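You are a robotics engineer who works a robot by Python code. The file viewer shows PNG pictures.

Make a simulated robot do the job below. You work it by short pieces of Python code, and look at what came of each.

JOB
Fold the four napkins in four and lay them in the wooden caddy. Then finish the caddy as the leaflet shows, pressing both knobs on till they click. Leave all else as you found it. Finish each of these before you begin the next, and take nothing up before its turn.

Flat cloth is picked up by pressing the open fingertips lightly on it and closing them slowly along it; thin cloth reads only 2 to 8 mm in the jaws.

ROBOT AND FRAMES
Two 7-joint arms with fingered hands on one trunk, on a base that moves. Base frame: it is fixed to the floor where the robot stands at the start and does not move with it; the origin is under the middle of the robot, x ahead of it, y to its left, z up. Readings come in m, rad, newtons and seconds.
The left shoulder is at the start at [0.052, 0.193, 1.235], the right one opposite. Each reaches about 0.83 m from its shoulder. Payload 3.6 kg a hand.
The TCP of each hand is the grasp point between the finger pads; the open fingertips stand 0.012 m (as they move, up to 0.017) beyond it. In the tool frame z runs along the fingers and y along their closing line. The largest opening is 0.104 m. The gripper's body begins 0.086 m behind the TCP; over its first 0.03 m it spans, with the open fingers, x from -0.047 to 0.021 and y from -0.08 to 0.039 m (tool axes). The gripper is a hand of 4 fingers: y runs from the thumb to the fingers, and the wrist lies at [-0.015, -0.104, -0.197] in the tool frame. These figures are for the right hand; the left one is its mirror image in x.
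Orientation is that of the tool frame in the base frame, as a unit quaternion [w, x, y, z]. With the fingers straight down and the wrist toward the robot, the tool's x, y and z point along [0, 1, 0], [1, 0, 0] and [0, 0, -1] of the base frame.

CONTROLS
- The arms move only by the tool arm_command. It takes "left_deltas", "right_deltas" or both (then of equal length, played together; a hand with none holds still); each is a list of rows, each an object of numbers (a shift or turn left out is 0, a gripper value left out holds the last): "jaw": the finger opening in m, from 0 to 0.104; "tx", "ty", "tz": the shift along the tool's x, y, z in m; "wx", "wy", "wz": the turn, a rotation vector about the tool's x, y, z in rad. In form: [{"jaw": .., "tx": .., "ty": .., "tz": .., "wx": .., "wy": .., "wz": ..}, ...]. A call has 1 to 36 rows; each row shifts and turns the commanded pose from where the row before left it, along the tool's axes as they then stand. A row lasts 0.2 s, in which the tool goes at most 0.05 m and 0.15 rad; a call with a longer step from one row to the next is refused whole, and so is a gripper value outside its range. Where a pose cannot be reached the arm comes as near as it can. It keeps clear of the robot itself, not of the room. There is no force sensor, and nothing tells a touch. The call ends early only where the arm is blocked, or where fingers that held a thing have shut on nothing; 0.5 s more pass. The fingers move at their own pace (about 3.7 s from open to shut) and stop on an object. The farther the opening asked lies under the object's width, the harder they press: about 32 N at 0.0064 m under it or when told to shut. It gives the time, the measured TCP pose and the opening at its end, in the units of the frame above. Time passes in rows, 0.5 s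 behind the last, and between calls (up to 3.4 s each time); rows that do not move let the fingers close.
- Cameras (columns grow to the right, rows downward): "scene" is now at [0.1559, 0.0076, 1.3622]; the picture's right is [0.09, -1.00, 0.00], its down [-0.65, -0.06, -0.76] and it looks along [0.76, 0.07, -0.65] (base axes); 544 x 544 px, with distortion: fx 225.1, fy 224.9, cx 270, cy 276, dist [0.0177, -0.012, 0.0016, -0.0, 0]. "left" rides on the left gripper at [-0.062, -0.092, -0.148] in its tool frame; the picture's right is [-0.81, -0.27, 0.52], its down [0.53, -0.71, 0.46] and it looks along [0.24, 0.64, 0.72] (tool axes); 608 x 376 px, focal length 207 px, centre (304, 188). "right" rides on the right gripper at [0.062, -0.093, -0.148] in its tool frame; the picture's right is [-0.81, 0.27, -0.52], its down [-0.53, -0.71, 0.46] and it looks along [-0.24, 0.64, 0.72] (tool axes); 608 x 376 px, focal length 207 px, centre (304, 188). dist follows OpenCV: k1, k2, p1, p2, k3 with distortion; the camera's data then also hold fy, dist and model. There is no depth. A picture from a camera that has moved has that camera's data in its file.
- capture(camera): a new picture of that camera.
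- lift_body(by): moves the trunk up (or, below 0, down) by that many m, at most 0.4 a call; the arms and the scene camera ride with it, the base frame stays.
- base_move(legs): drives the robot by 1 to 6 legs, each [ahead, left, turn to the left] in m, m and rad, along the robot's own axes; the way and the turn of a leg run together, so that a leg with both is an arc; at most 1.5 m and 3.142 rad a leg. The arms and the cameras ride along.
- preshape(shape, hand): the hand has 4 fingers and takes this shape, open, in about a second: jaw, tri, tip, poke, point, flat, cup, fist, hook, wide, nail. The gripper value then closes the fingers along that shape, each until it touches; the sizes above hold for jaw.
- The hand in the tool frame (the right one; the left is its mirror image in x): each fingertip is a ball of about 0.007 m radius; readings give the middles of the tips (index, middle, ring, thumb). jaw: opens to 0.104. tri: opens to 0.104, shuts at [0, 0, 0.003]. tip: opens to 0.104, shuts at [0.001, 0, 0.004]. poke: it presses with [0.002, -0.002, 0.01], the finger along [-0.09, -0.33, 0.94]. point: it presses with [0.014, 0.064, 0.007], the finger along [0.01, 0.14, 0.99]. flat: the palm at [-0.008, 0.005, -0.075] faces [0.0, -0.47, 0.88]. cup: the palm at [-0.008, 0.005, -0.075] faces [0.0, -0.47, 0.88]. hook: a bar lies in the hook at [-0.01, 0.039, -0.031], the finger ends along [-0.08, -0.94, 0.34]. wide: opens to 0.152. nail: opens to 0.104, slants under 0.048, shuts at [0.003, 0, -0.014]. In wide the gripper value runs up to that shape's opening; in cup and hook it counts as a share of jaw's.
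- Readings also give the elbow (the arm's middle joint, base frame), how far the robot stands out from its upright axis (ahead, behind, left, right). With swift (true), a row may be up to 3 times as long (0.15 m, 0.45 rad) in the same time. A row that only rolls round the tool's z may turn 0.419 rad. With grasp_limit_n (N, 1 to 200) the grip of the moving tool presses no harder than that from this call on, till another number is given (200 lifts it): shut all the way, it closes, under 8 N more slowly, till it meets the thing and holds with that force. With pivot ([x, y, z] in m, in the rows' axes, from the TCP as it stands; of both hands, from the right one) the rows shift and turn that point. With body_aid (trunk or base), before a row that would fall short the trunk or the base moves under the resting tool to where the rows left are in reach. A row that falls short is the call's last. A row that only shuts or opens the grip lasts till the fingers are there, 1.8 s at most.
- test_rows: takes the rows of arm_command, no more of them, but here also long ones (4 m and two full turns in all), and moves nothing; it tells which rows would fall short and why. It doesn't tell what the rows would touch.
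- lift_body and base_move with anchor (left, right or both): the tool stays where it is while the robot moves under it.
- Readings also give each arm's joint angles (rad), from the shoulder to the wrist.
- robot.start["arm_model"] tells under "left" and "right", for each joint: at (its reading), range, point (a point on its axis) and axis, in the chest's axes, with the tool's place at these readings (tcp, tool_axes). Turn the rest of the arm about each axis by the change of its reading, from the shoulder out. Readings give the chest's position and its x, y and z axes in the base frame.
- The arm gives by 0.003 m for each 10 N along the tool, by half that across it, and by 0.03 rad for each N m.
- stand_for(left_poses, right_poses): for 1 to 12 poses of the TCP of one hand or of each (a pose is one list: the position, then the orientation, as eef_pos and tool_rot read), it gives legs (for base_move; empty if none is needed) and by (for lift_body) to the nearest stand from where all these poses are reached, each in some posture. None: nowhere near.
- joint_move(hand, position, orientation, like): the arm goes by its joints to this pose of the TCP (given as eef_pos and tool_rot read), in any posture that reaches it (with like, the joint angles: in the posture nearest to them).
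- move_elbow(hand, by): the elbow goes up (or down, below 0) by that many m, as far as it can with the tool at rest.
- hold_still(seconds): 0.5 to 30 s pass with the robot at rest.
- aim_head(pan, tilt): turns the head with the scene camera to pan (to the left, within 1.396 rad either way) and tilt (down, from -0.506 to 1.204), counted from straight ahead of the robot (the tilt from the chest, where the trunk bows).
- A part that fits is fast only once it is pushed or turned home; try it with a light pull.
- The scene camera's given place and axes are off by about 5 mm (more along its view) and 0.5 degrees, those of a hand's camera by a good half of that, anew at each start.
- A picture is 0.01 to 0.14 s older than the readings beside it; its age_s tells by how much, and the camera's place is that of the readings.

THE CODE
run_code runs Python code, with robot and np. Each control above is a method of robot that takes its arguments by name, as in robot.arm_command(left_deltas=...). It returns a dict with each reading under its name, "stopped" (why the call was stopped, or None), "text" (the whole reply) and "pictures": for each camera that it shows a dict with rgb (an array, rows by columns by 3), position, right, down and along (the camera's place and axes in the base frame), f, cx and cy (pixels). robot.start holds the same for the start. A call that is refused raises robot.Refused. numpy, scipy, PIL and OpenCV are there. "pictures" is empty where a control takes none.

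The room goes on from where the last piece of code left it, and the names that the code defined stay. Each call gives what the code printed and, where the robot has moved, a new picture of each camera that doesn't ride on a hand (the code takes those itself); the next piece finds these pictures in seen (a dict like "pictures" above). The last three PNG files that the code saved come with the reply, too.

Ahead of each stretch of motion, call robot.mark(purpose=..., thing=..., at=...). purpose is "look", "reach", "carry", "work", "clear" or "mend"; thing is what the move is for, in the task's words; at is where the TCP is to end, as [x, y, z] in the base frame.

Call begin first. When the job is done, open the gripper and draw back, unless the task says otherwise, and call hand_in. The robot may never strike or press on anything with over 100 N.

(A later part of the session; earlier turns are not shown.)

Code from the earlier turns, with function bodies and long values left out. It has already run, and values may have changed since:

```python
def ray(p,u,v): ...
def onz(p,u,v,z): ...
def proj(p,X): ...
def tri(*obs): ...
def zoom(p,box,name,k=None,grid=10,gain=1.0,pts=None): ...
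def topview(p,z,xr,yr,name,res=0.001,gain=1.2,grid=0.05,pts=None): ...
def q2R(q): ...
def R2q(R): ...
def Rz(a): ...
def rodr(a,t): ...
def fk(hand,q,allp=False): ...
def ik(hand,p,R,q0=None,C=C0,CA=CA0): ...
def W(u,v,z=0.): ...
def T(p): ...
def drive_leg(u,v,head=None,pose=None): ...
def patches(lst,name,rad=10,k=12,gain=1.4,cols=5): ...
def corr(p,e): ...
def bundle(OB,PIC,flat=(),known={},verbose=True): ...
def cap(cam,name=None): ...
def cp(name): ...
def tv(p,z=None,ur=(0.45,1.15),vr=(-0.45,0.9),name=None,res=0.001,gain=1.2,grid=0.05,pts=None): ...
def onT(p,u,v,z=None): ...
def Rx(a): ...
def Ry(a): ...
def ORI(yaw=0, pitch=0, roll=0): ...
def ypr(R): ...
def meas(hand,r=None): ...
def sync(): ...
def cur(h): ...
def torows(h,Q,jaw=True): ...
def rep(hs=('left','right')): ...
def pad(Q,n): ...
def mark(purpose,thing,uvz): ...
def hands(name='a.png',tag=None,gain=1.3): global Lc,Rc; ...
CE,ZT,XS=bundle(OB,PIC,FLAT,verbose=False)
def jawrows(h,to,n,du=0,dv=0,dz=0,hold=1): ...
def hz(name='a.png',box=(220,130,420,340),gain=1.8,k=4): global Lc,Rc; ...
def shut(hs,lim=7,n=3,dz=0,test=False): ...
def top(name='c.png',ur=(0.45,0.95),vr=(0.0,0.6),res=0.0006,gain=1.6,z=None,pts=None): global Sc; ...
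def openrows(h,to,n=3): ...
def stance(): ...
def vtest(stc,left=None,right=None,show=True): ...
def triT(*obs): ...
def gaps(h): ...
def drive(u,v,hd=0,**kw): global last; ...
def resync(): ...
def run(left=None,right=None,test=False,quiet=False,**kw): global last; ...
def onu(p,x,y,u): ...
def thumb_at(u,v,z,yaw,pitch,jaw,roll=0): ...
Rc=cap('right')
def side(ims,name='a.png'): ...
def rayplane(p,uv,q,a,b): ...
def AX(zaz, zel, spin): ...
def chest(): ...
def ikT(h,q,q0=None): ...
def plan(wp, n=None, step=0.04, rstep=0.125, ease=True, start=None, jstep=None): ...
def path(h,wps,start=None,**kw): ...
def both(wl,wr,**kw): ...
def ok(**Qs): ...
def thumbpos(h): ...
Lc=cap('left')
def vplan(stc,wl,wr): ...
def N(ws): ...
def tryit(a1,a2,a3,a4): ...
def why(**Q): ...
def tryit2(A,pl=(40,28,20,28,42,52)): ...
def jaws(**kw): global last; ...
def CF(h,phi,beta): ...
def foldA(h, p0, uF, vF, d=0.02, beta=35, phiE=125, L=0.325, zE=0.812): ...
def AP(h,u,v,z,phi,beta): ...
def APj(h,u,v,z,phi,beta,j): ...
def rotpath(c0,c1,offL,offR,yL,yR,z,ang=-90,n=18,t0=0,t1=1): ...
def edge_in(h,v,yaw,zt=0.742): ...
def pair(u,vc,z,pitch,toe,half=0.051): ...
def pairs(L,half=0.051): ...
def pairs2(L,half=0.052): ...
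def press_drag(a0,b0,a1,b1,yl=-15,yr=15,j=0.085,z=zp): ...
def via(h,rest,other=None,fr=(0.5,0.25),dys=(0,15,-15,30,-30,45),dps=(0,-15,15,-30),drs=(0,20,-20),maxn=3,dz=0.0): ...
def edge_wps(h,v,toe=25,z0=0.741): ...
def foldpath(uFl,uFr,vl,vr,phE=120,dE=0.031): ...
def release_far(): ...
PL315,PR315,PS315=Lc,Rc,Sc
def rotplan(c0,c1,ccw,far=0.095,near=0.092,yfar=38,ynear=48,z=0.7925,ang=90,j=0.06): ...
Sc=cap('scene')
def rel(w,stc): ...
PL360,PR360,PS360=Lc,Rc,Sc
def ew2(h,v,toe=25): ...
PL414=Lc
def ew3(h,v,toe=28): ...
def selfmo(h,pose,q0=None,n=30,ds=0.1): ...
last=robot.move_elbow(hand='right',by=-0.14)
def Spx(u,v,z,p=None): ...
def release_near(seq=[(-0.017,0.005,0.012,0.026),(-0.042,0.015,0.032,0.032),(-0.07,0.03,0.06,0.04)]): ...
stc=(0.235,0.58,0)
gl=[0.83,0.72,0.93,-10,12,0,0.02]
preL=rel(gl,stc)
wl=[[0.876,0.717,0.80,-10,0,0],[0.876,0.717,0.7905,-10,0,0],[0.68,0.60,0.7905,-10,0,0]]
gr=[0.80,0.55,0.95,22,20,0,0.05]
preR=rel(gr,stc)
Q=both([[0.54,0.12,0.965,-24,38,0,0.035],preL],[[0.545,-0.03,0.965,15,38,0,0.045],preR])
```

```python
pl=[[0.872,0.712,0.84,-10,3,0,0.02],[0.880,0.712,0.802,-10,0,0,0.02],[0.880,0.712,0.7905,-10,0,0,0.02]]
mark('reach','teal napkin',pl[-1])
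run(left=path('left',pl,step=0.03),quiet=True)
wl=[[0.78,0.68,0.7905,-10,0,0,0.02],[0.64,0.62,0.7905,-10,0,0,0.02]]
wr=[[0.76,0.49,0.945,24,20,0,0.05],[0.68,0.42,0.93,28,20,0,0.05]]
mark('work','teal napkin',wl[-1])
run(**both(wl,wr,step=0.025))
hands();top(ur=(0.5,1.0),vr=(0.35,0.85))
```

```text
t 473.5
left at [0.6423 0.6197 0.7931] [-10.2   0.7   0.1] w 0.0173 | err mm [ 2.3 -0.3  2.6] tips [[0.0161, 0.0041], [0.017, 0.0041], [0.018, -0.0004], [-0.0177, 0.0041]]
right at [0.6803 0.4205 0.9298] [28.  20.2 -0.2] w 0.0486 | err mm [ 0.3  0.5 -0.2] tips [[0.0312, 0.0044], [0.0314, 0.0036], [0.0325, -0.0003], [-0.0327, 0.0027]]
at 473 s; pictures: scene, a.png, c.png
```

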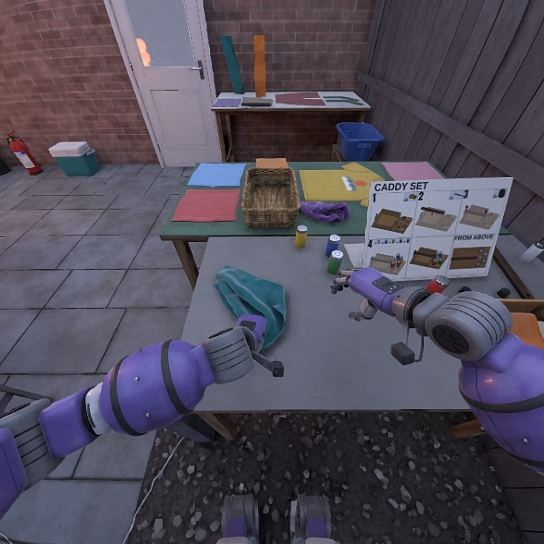

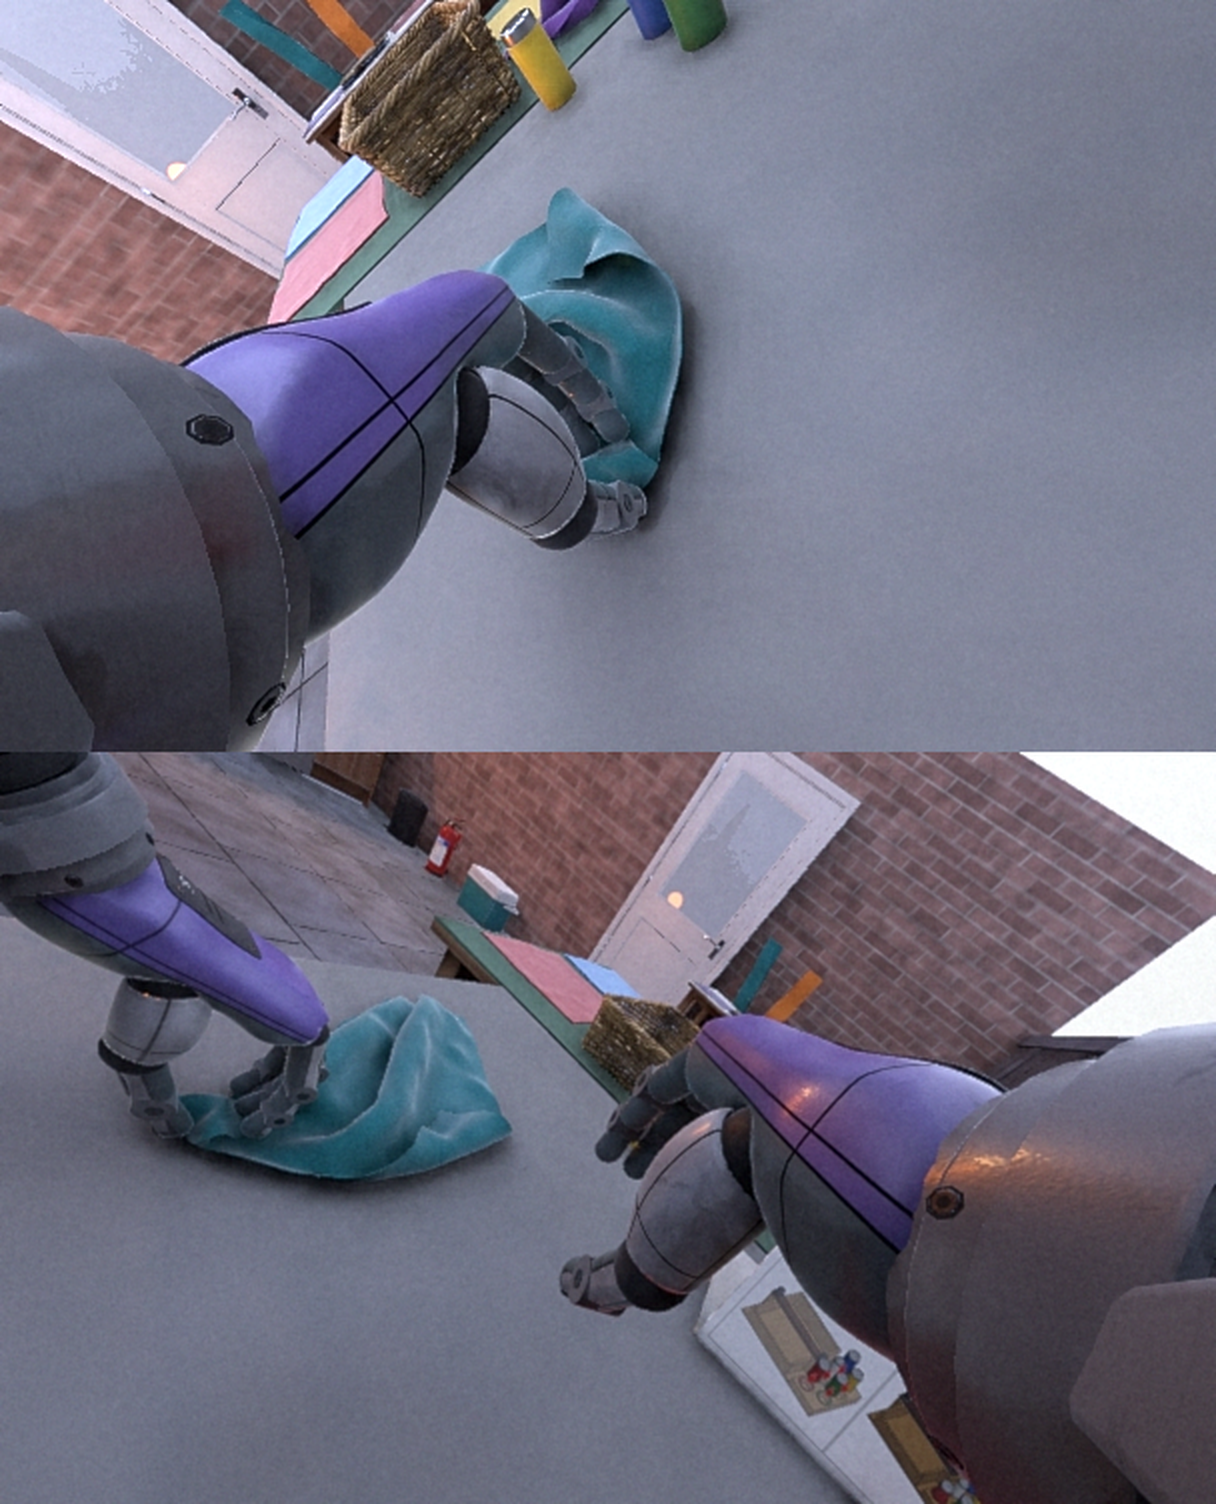

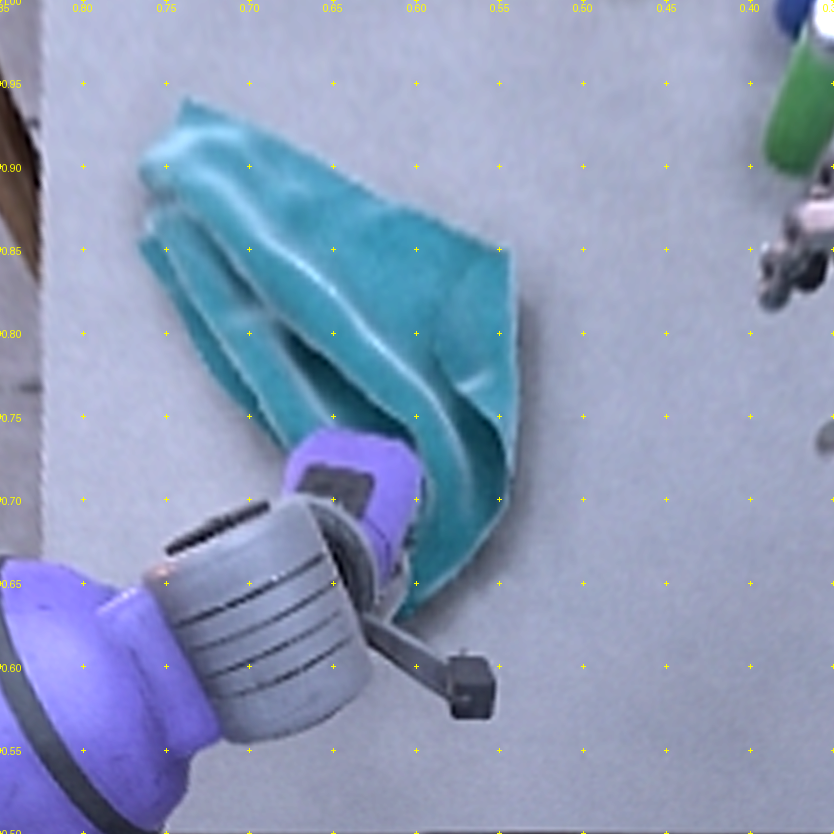

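```python
zoom(Lc,(230,85,360,265),'a.png',gain=1.8)
zoom(Rc,(60,110,270,230),'b.png',gain=1.8)
zoom(Sc,(205,255,300,360),'c.png',gain=1.5)
```

```text
at 473 s; pictures: a.png, b.png, c.png
```

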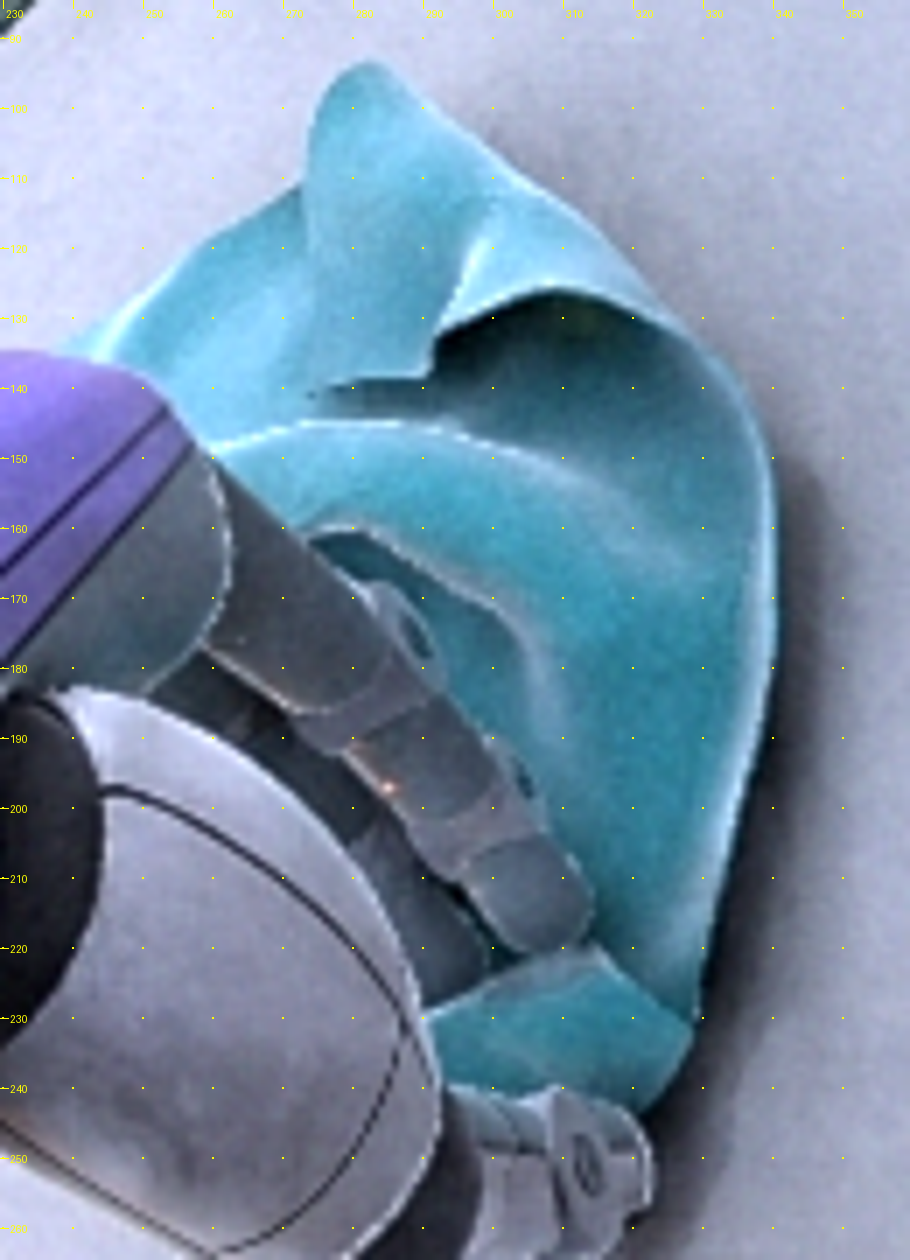

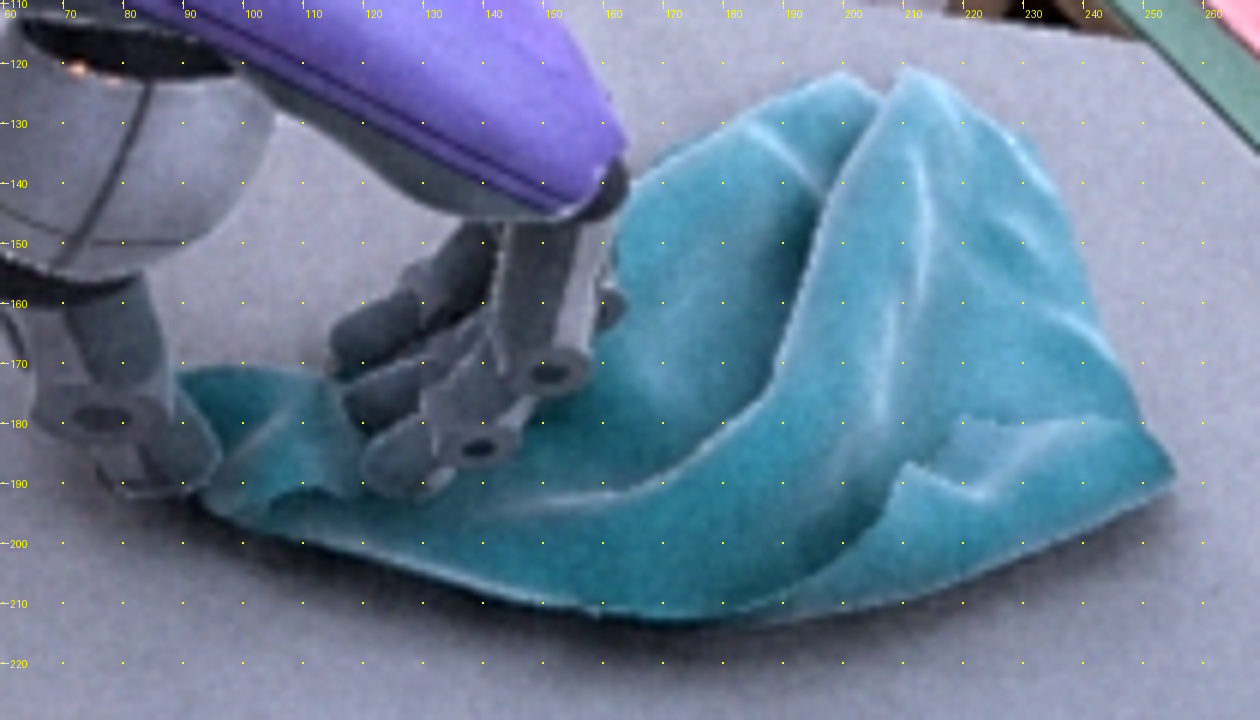

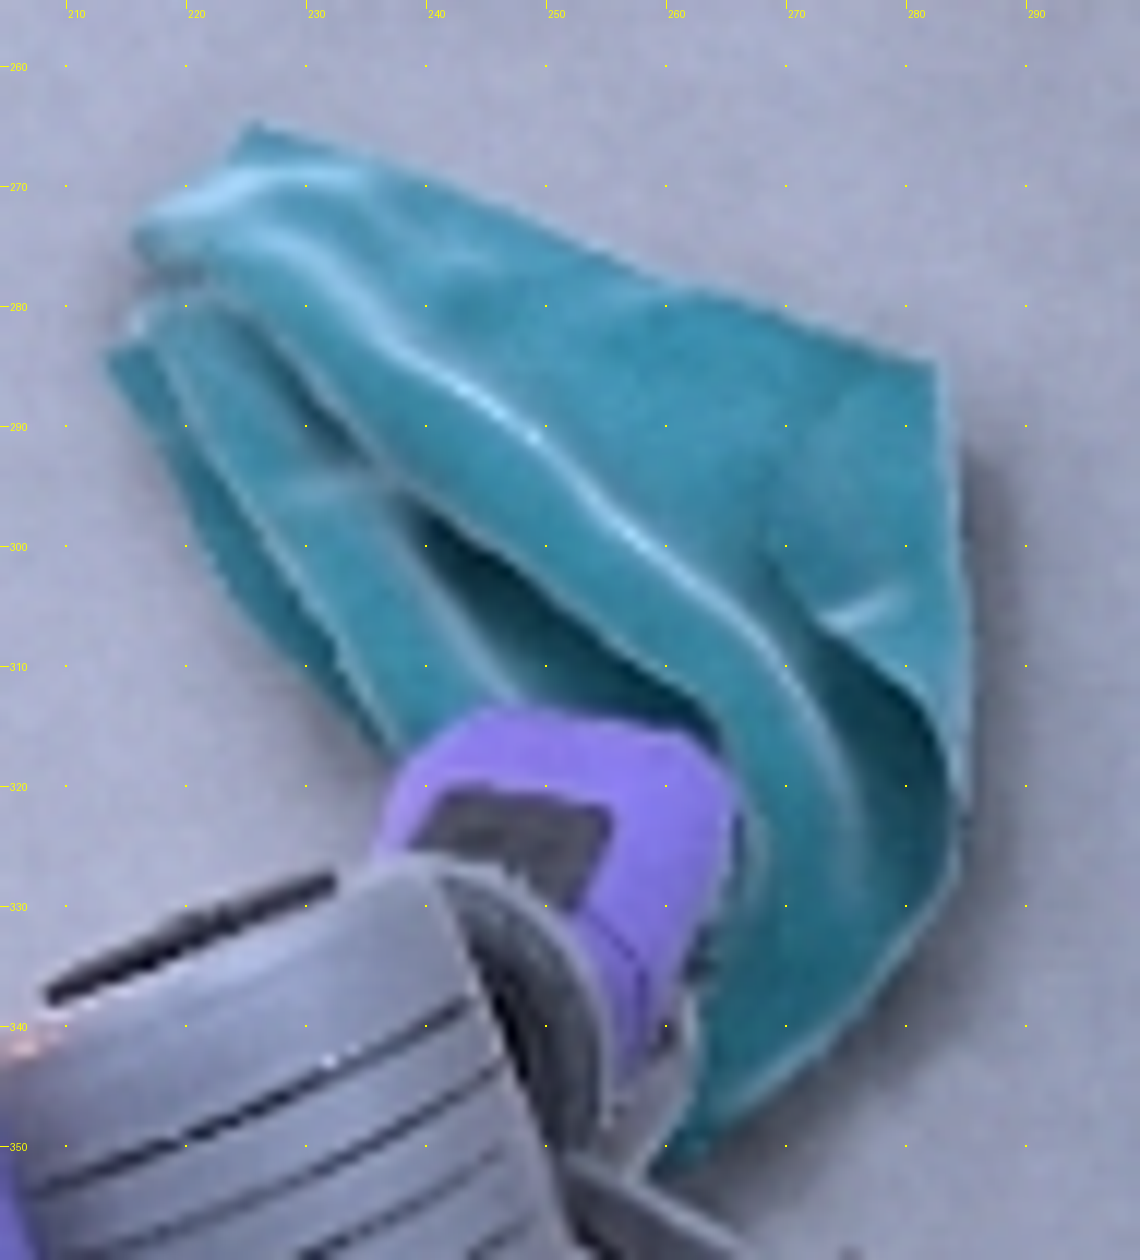

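```python
wl=[[0.64,0.622,0.825,-10,2,0,0.03],[0.72,0.72,0.89,-20,20,0,0.05],[0.775,0.77,0.895,-28,28,0,0.06]]
wr=[[0.675,0.425,0.93,28,20,0,0.05],[0.63,0.50,0.90,28,15,0,0.04],[0.60,0.57,0.88,28,12,0,0.03]]
Q=both(wl,wr);print(len(Q['left']),ok(**Q))
mark('reach','teal napkin',wl[-1])
run(**Q)
hands(gain=1.5);top(ur=(0.5,1.0),vr=(0.35,0.85))
```

```text
8 True
t 475.7
left at [0.7749 0.77   0.895 ] [-28.   28.1   0. ] w 0.058 | err mm [-0.1  0.   0. ] tips [[0.0371, 0.0046], [0.0367, 0.0042], [0.0375, 0.0002], [-0.0394, 0.0031]]
right at [0.5996 0.5701 0.8799] [28.  11.9  0.1] w 0.0317 | err mm [-0.4  0.1 -0.1] tips [[0.0217, 0.0038], [0.0246, 0.0039], [0.0237, 0.0003], [-0.0231, 0.0031]]
at 476 s; pictures: scene, a.png, c.png
```

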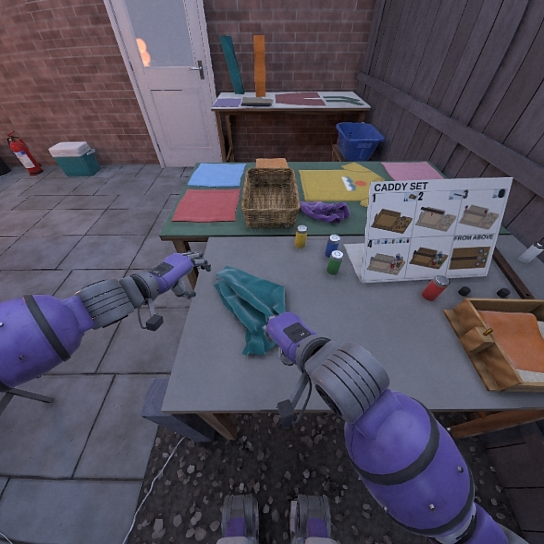

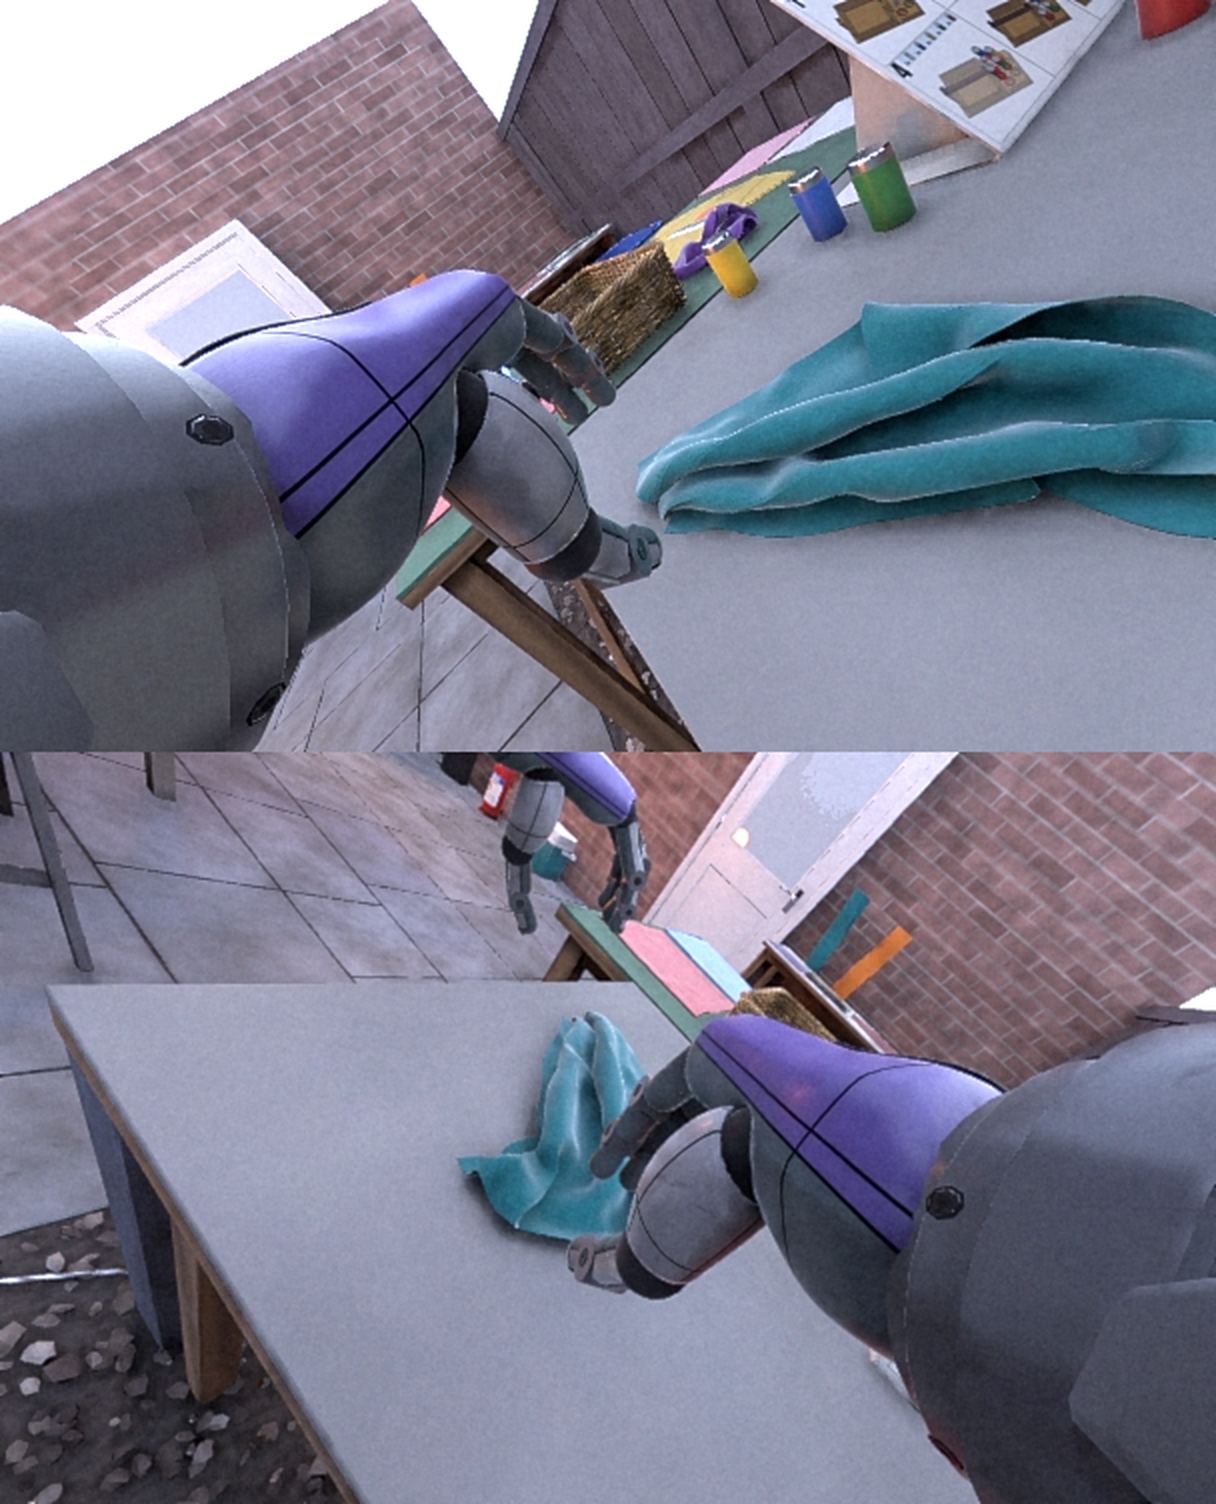

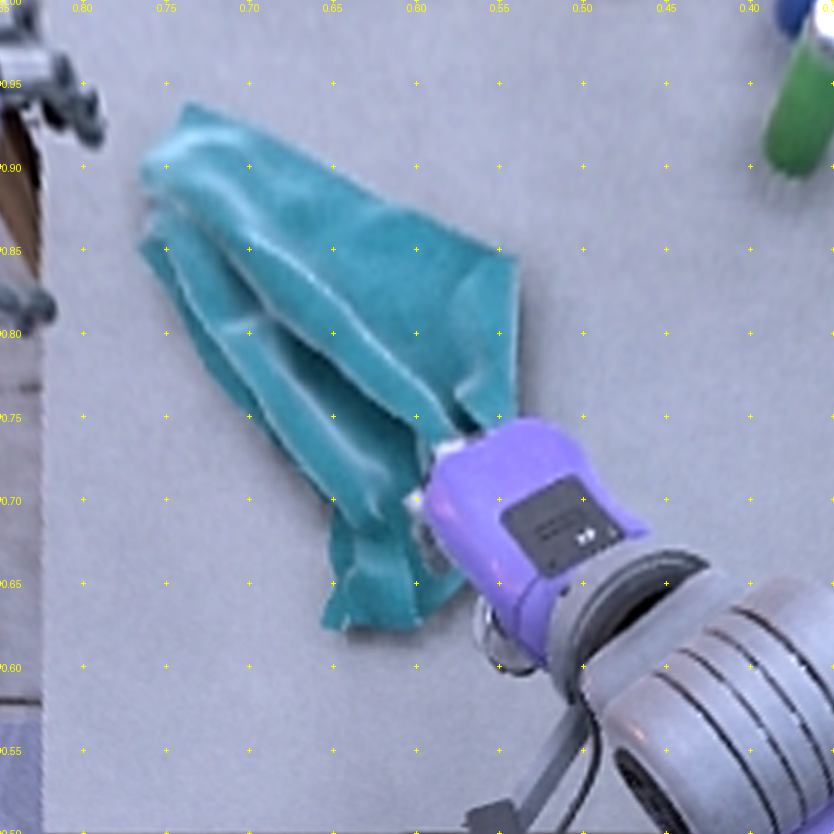

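```python
zoom(Lc,(310,135,608,290),'a.png',gain=2.0)
zoom(Lc,(310,200,430,285),'b.png',gain=2.2)
zoom(Rc,(220,120,330,255),'c.png',gain=1.8)
for px in [(333,265),(380,268),(519,247),(518,240),(590,268),(320,245)]: print(px,onT(Lc,*px,ZT+0.003))
```

```text
(333, 265) [0.8463 0.7668 0.7857]
(380, 268) [0.7859 0.7341 0.7857]
(519, 247) [0.6971 0.6552 0.7857]
(518, 240) [0.7002 0.6487 0.7857]
(590, 268) [0.6617 0.6558 0.7857]
(320, 245) [0.9007 0.7569 0.7857]
at 476 s; pictures: a.png, b.png, c.png
```

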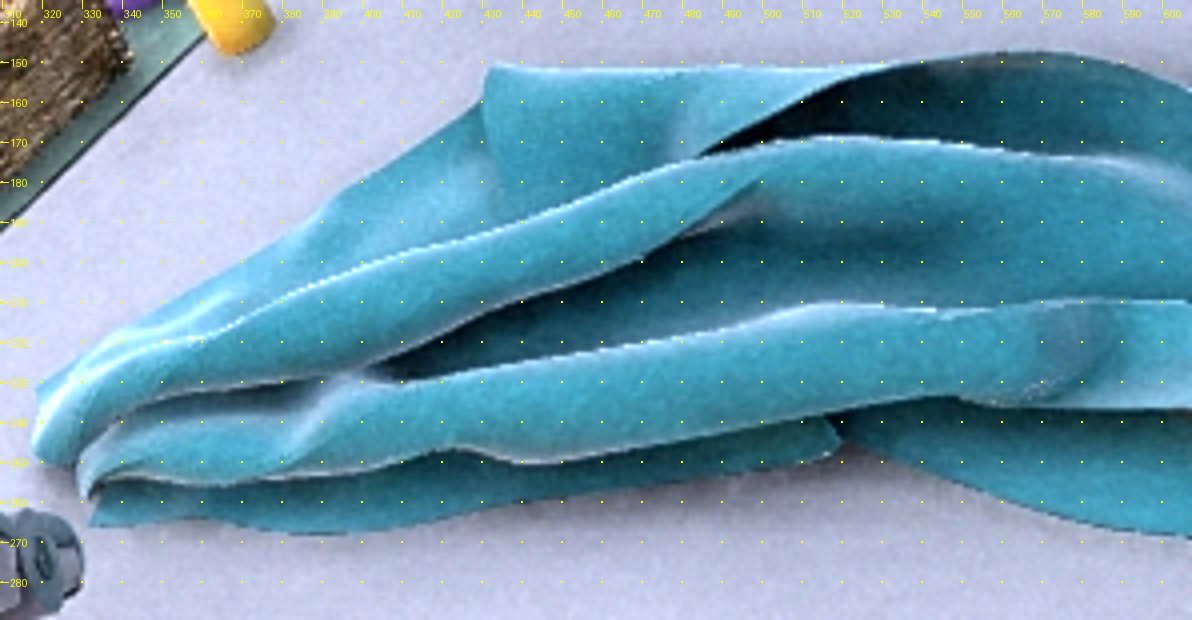

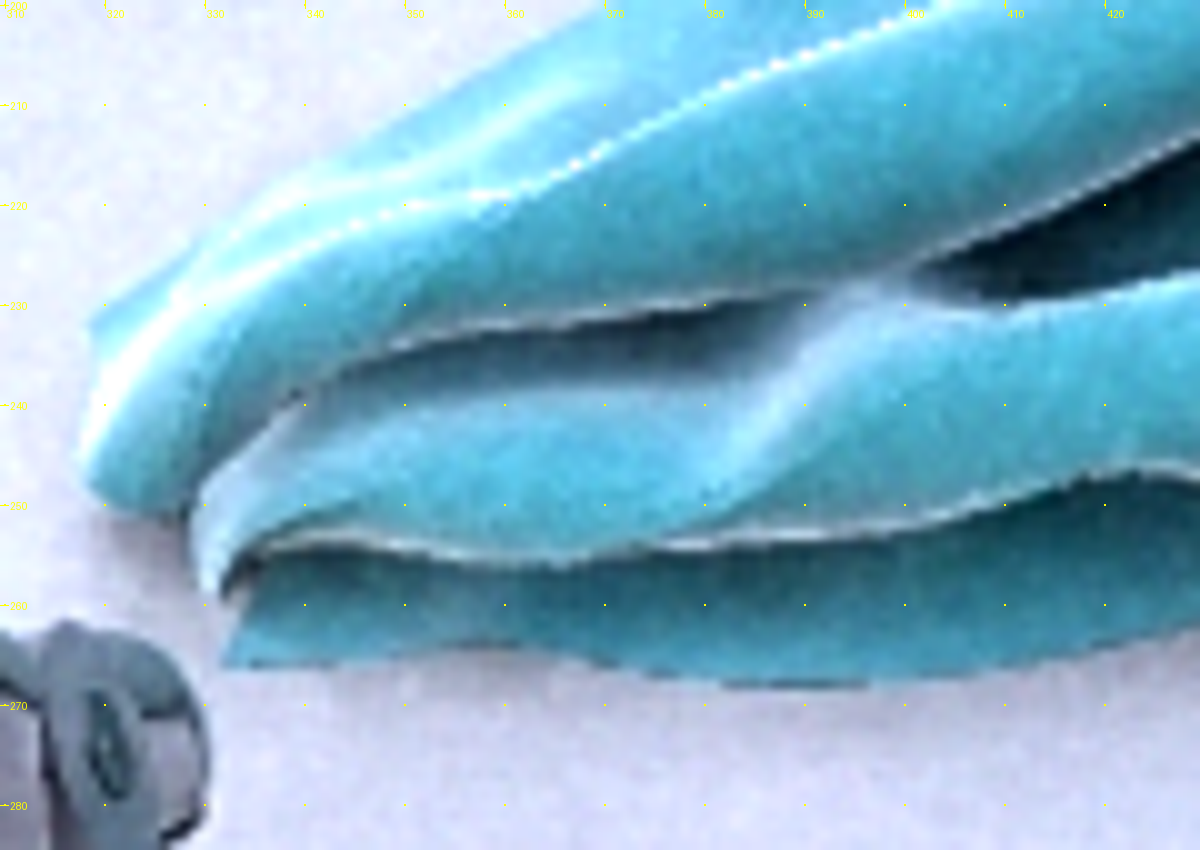

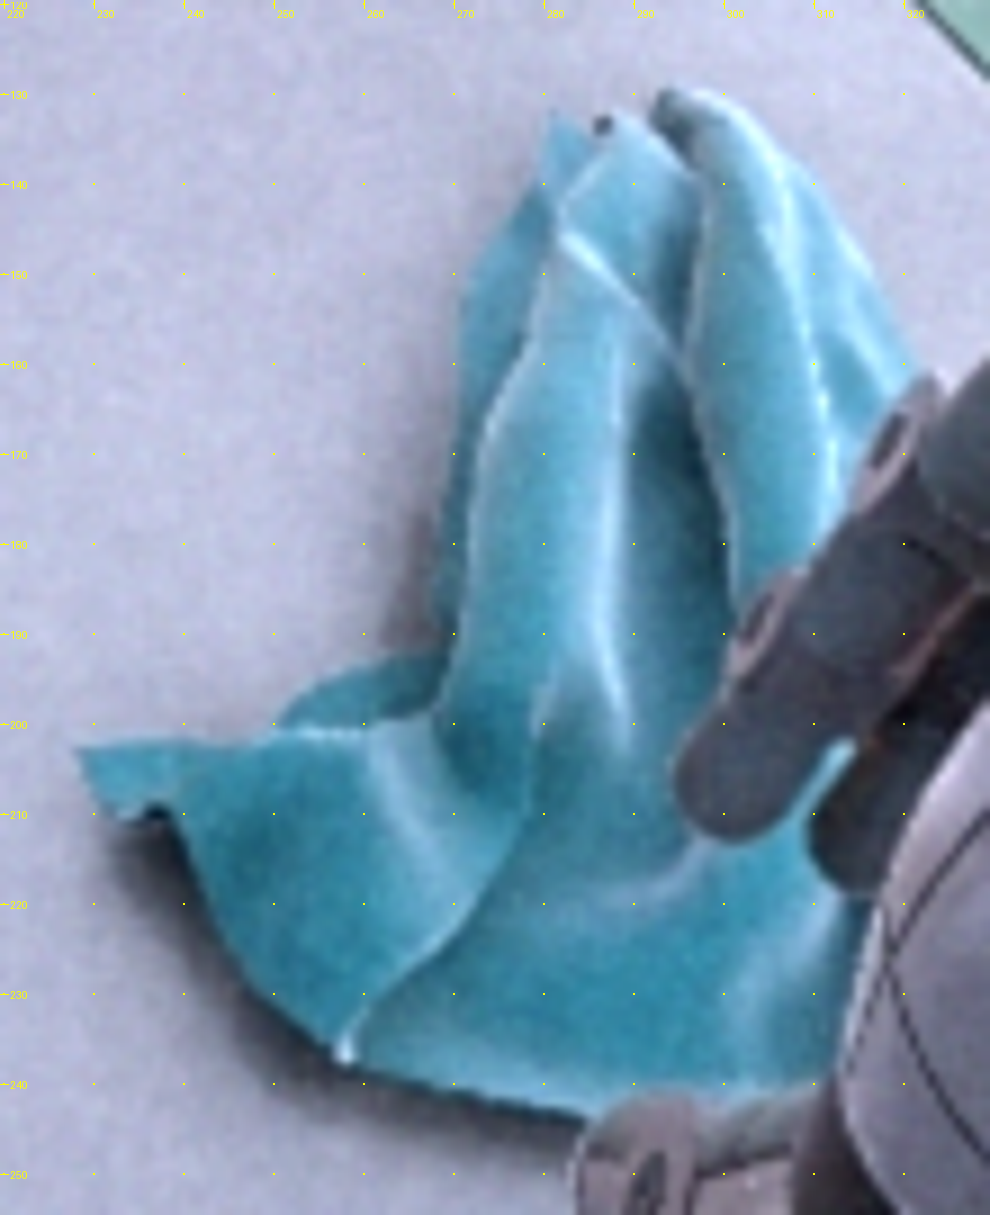

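```python
print(triT((Rc,228,203),(Sc,*Spx(0.622,0.657,ZT))))
def TL(u,v,z=0.7865,y=-40,p=38,j=0.07): return thumb_at(u,v,z,y,p,j)
def TRr(u,v,z=0.7865,y=25,p=33,j=0.07): return thumb_at(u,v,z,y,p,j)
al=[TL(0.822,0.775,0.82),TL(0.830,0.762,0.795),TL(0.839,0.751,0.793),TL(0.839,0.751)]
ar=[TRr(0.63,0.625,0.84),TRr(0.637,0.636,0.81),TRr(0.638,0.637,0.797),TRr(0.638,0.637)]
dl=[TL(0.833,0.748),TL(0.755,0.72,y=-36),TL(0.655,0.685,y=-30,p=35),TL(0.56,0.66,y=-25,p=33)]
dr=[TRr(0.60,0.573),TRr(0.575,0.49),TRr(0.562,0.408),TRr(0.555,0.368)]
for a,b in zip(dl,dr): print(np.linalg.norm(np.array(thumbpos(a) if False else a[:2])-np.array(b[:2])).round(3))
for stc in [(0.09,0.53,0),(0.12,0.53,0)]:
    vplan(stc,[w[:6] for w in al+dl],[w[:6] for w in ar+dr])
```

```text
(array([0.6214, 0.6565, 0.7847]), [0.0003, 0.0003])
0.266
0.264
0.262
0.263
left hand would fall short: row 2, 3, 4, 5, 6, 7 (row 2: the arm is stretched; short by 0.037 m and 0.122 rad; another posture of the arm reaches the last pose; with body_aid the robot looks for a place from which the rows are in reach)
left hand would fall short: row 2, 3, 4, 5, 6, 7 (row 2: the arm is stretched; short by 0.018 m and 0.052 rad; another posture of the arm reaches the last pose; with body_aid the robot looks for a place from which the rows are in reach)
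at 476 s; pictures: scene
```

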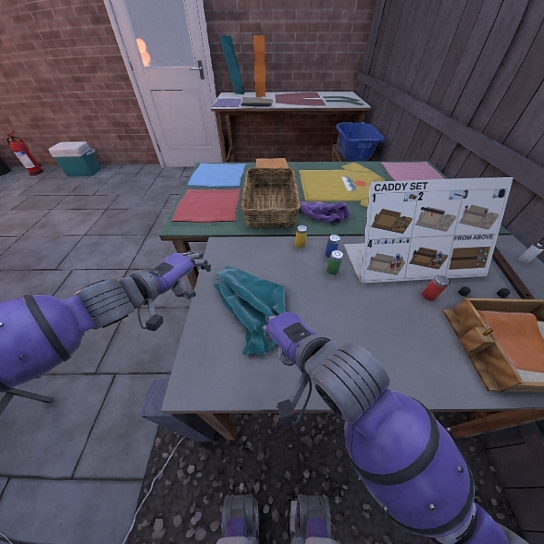

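```python
Qa=both(al,ar,step=0.03);print(len(Qa['left']));why(**Qa)
Qb=both(al+dl,ar+dr,step=0.04);print(len(Qb['left']));why(**Qb)
```

```text
7
every row is in reach
17
every row is in reach
at 476 s; pictures: scene
```

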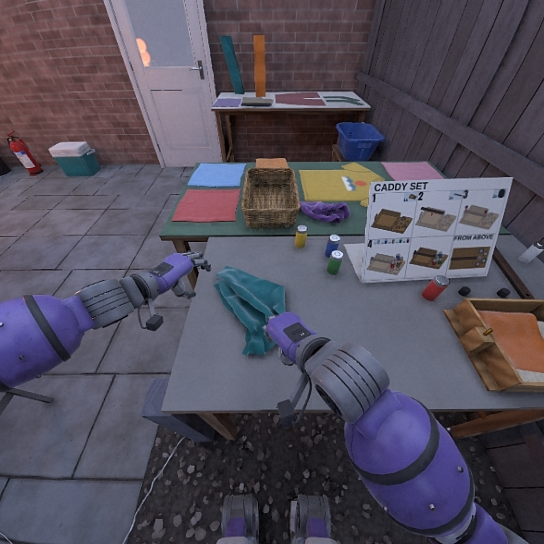

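```python
mark('reach','teal napkin',al[-1])
run(**Qa)
print(thumbpos('left').round(4),thumbpos('right').round(4))
hands(gain=1.6)
```

```text
t 477.6
left at [0.8626 0.7309 0.8172] [-40.2  38.2   0.3] w 0.0662 | err mm [-0.5  0.2  2.3] tips [[0.0427, 0.0043], [0.0414, 0.0039], [0.0417, -0.0004], [-0.0404, 0.003]]
right at [0.6677 0.6514 0.8146] [25.3 33.   0. ] w 0.0666 | err mm [-1.   0.1  2.5] tips [[0.0421, 0.0046], [0.0427, 0.0047], [0.0413, -0.0001], [-0.0404, 0.0034]]
[0.8391 0.7495 0.7898] [0.6389 0.6373 0.7897]
at 478 s; pictures: scene, a.png
```

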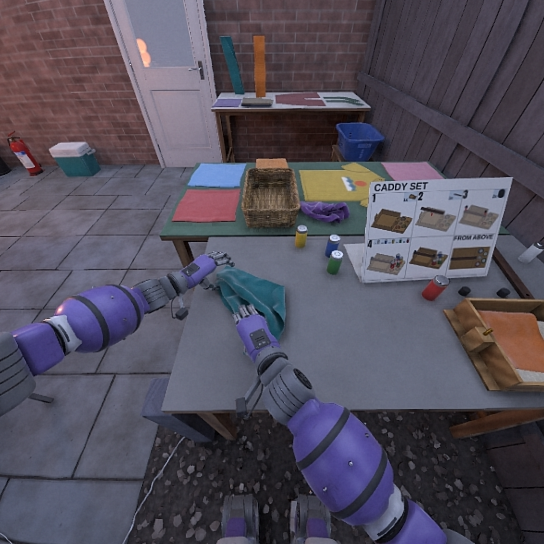

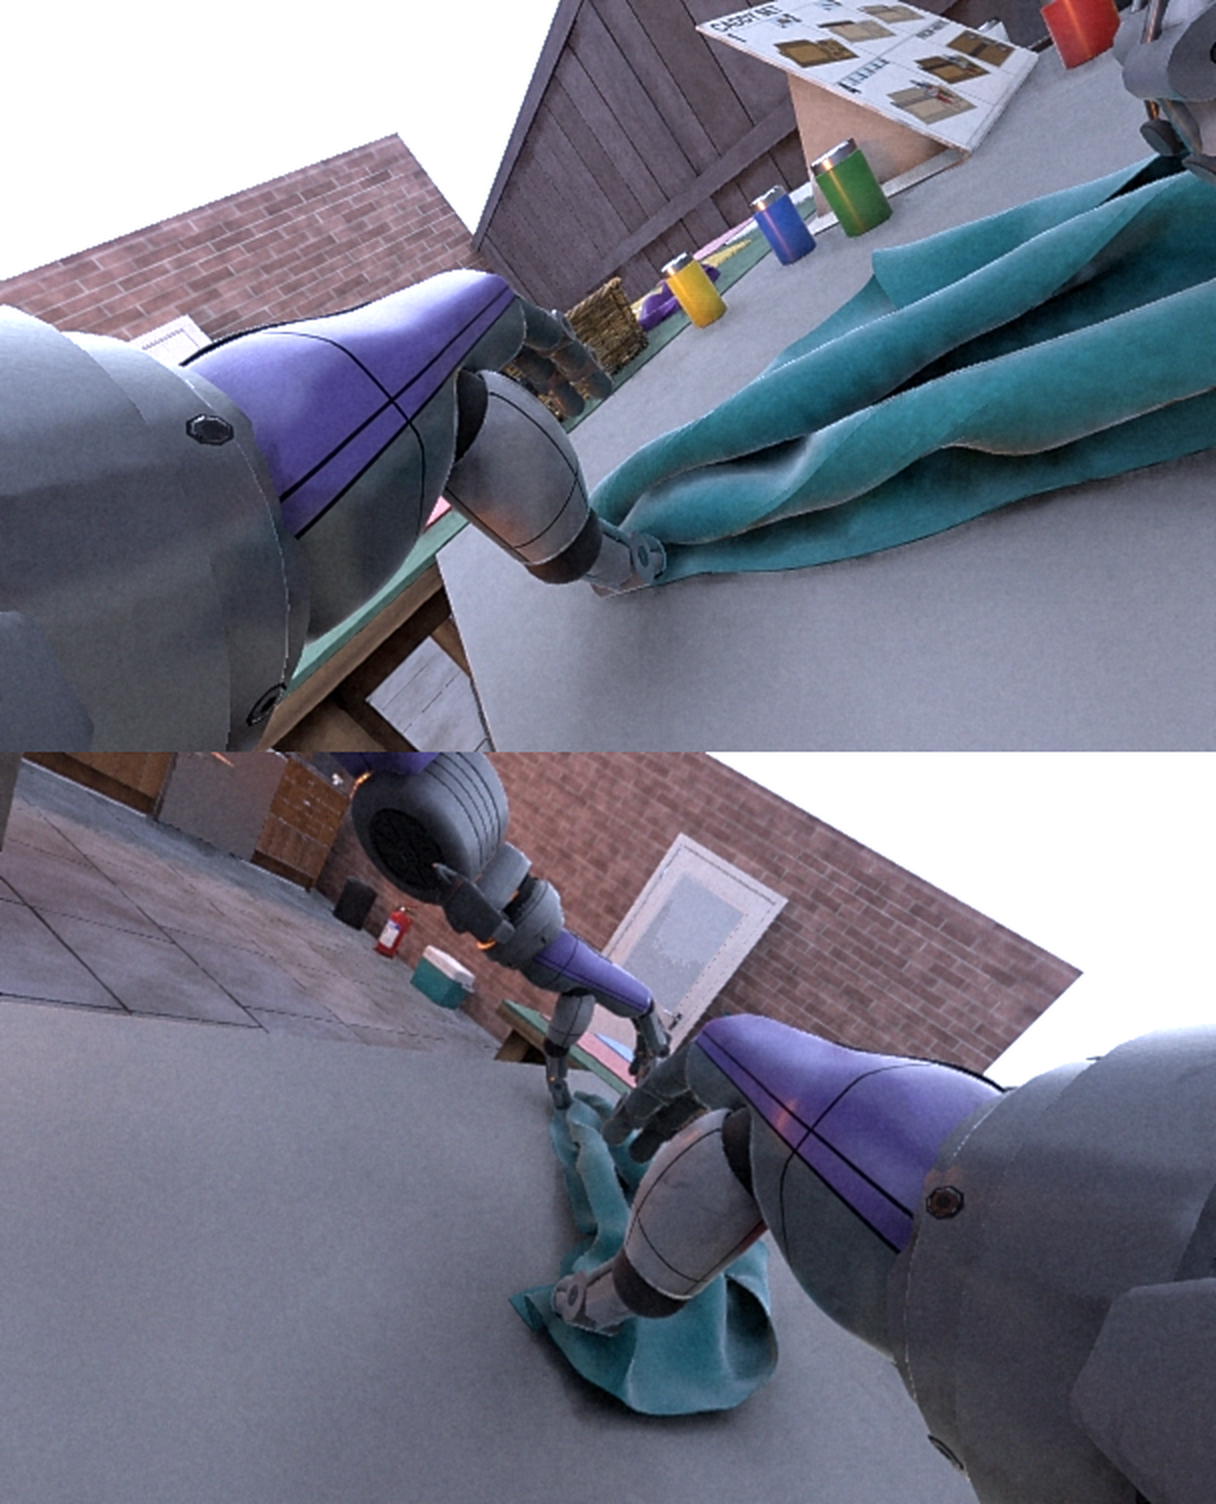

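```python
dl=[TL(0.830,0.752),TL(0.757,0.755,y=-36)]
dr=[TRr(0.580,0.614),TRr(0.558,0.553)]
mark('work','teal napkin',dl[-1])
run(**both(dl,dr,step=0.018))
print(thumbpos('left').round(4),thumbpos('right').round(4))
hands(gain=1.6);top(ur=(0.5,1.0),vr=(0.35,0.85))
```

```text
t 480.1
left at [0.784  0.7365 0.8189] [-36.   38.3   0.2] w 0.0713 | err mm [ 1.5 -0.   4. ] tips [[0.0427, 0.0043], [0.0414, 0.0039], [0.0417, -0.0004], [-0.042, 0.0027]]
right at [0.5882 0.5689 0.8165] [24.9 33.   0.4] w 0.0727 | err mm [-0.5  1.6  4.4] tips [[0.0421, 0.0046], [0.0427, 0.0047], [0.0413, -0.0001], [-0.045, 0.0035]]
[0.7591 0.7554 0.7907] [0.556  0.5532 0.789 ]
at 480 s; pictures: scene, a.png, c.png
```

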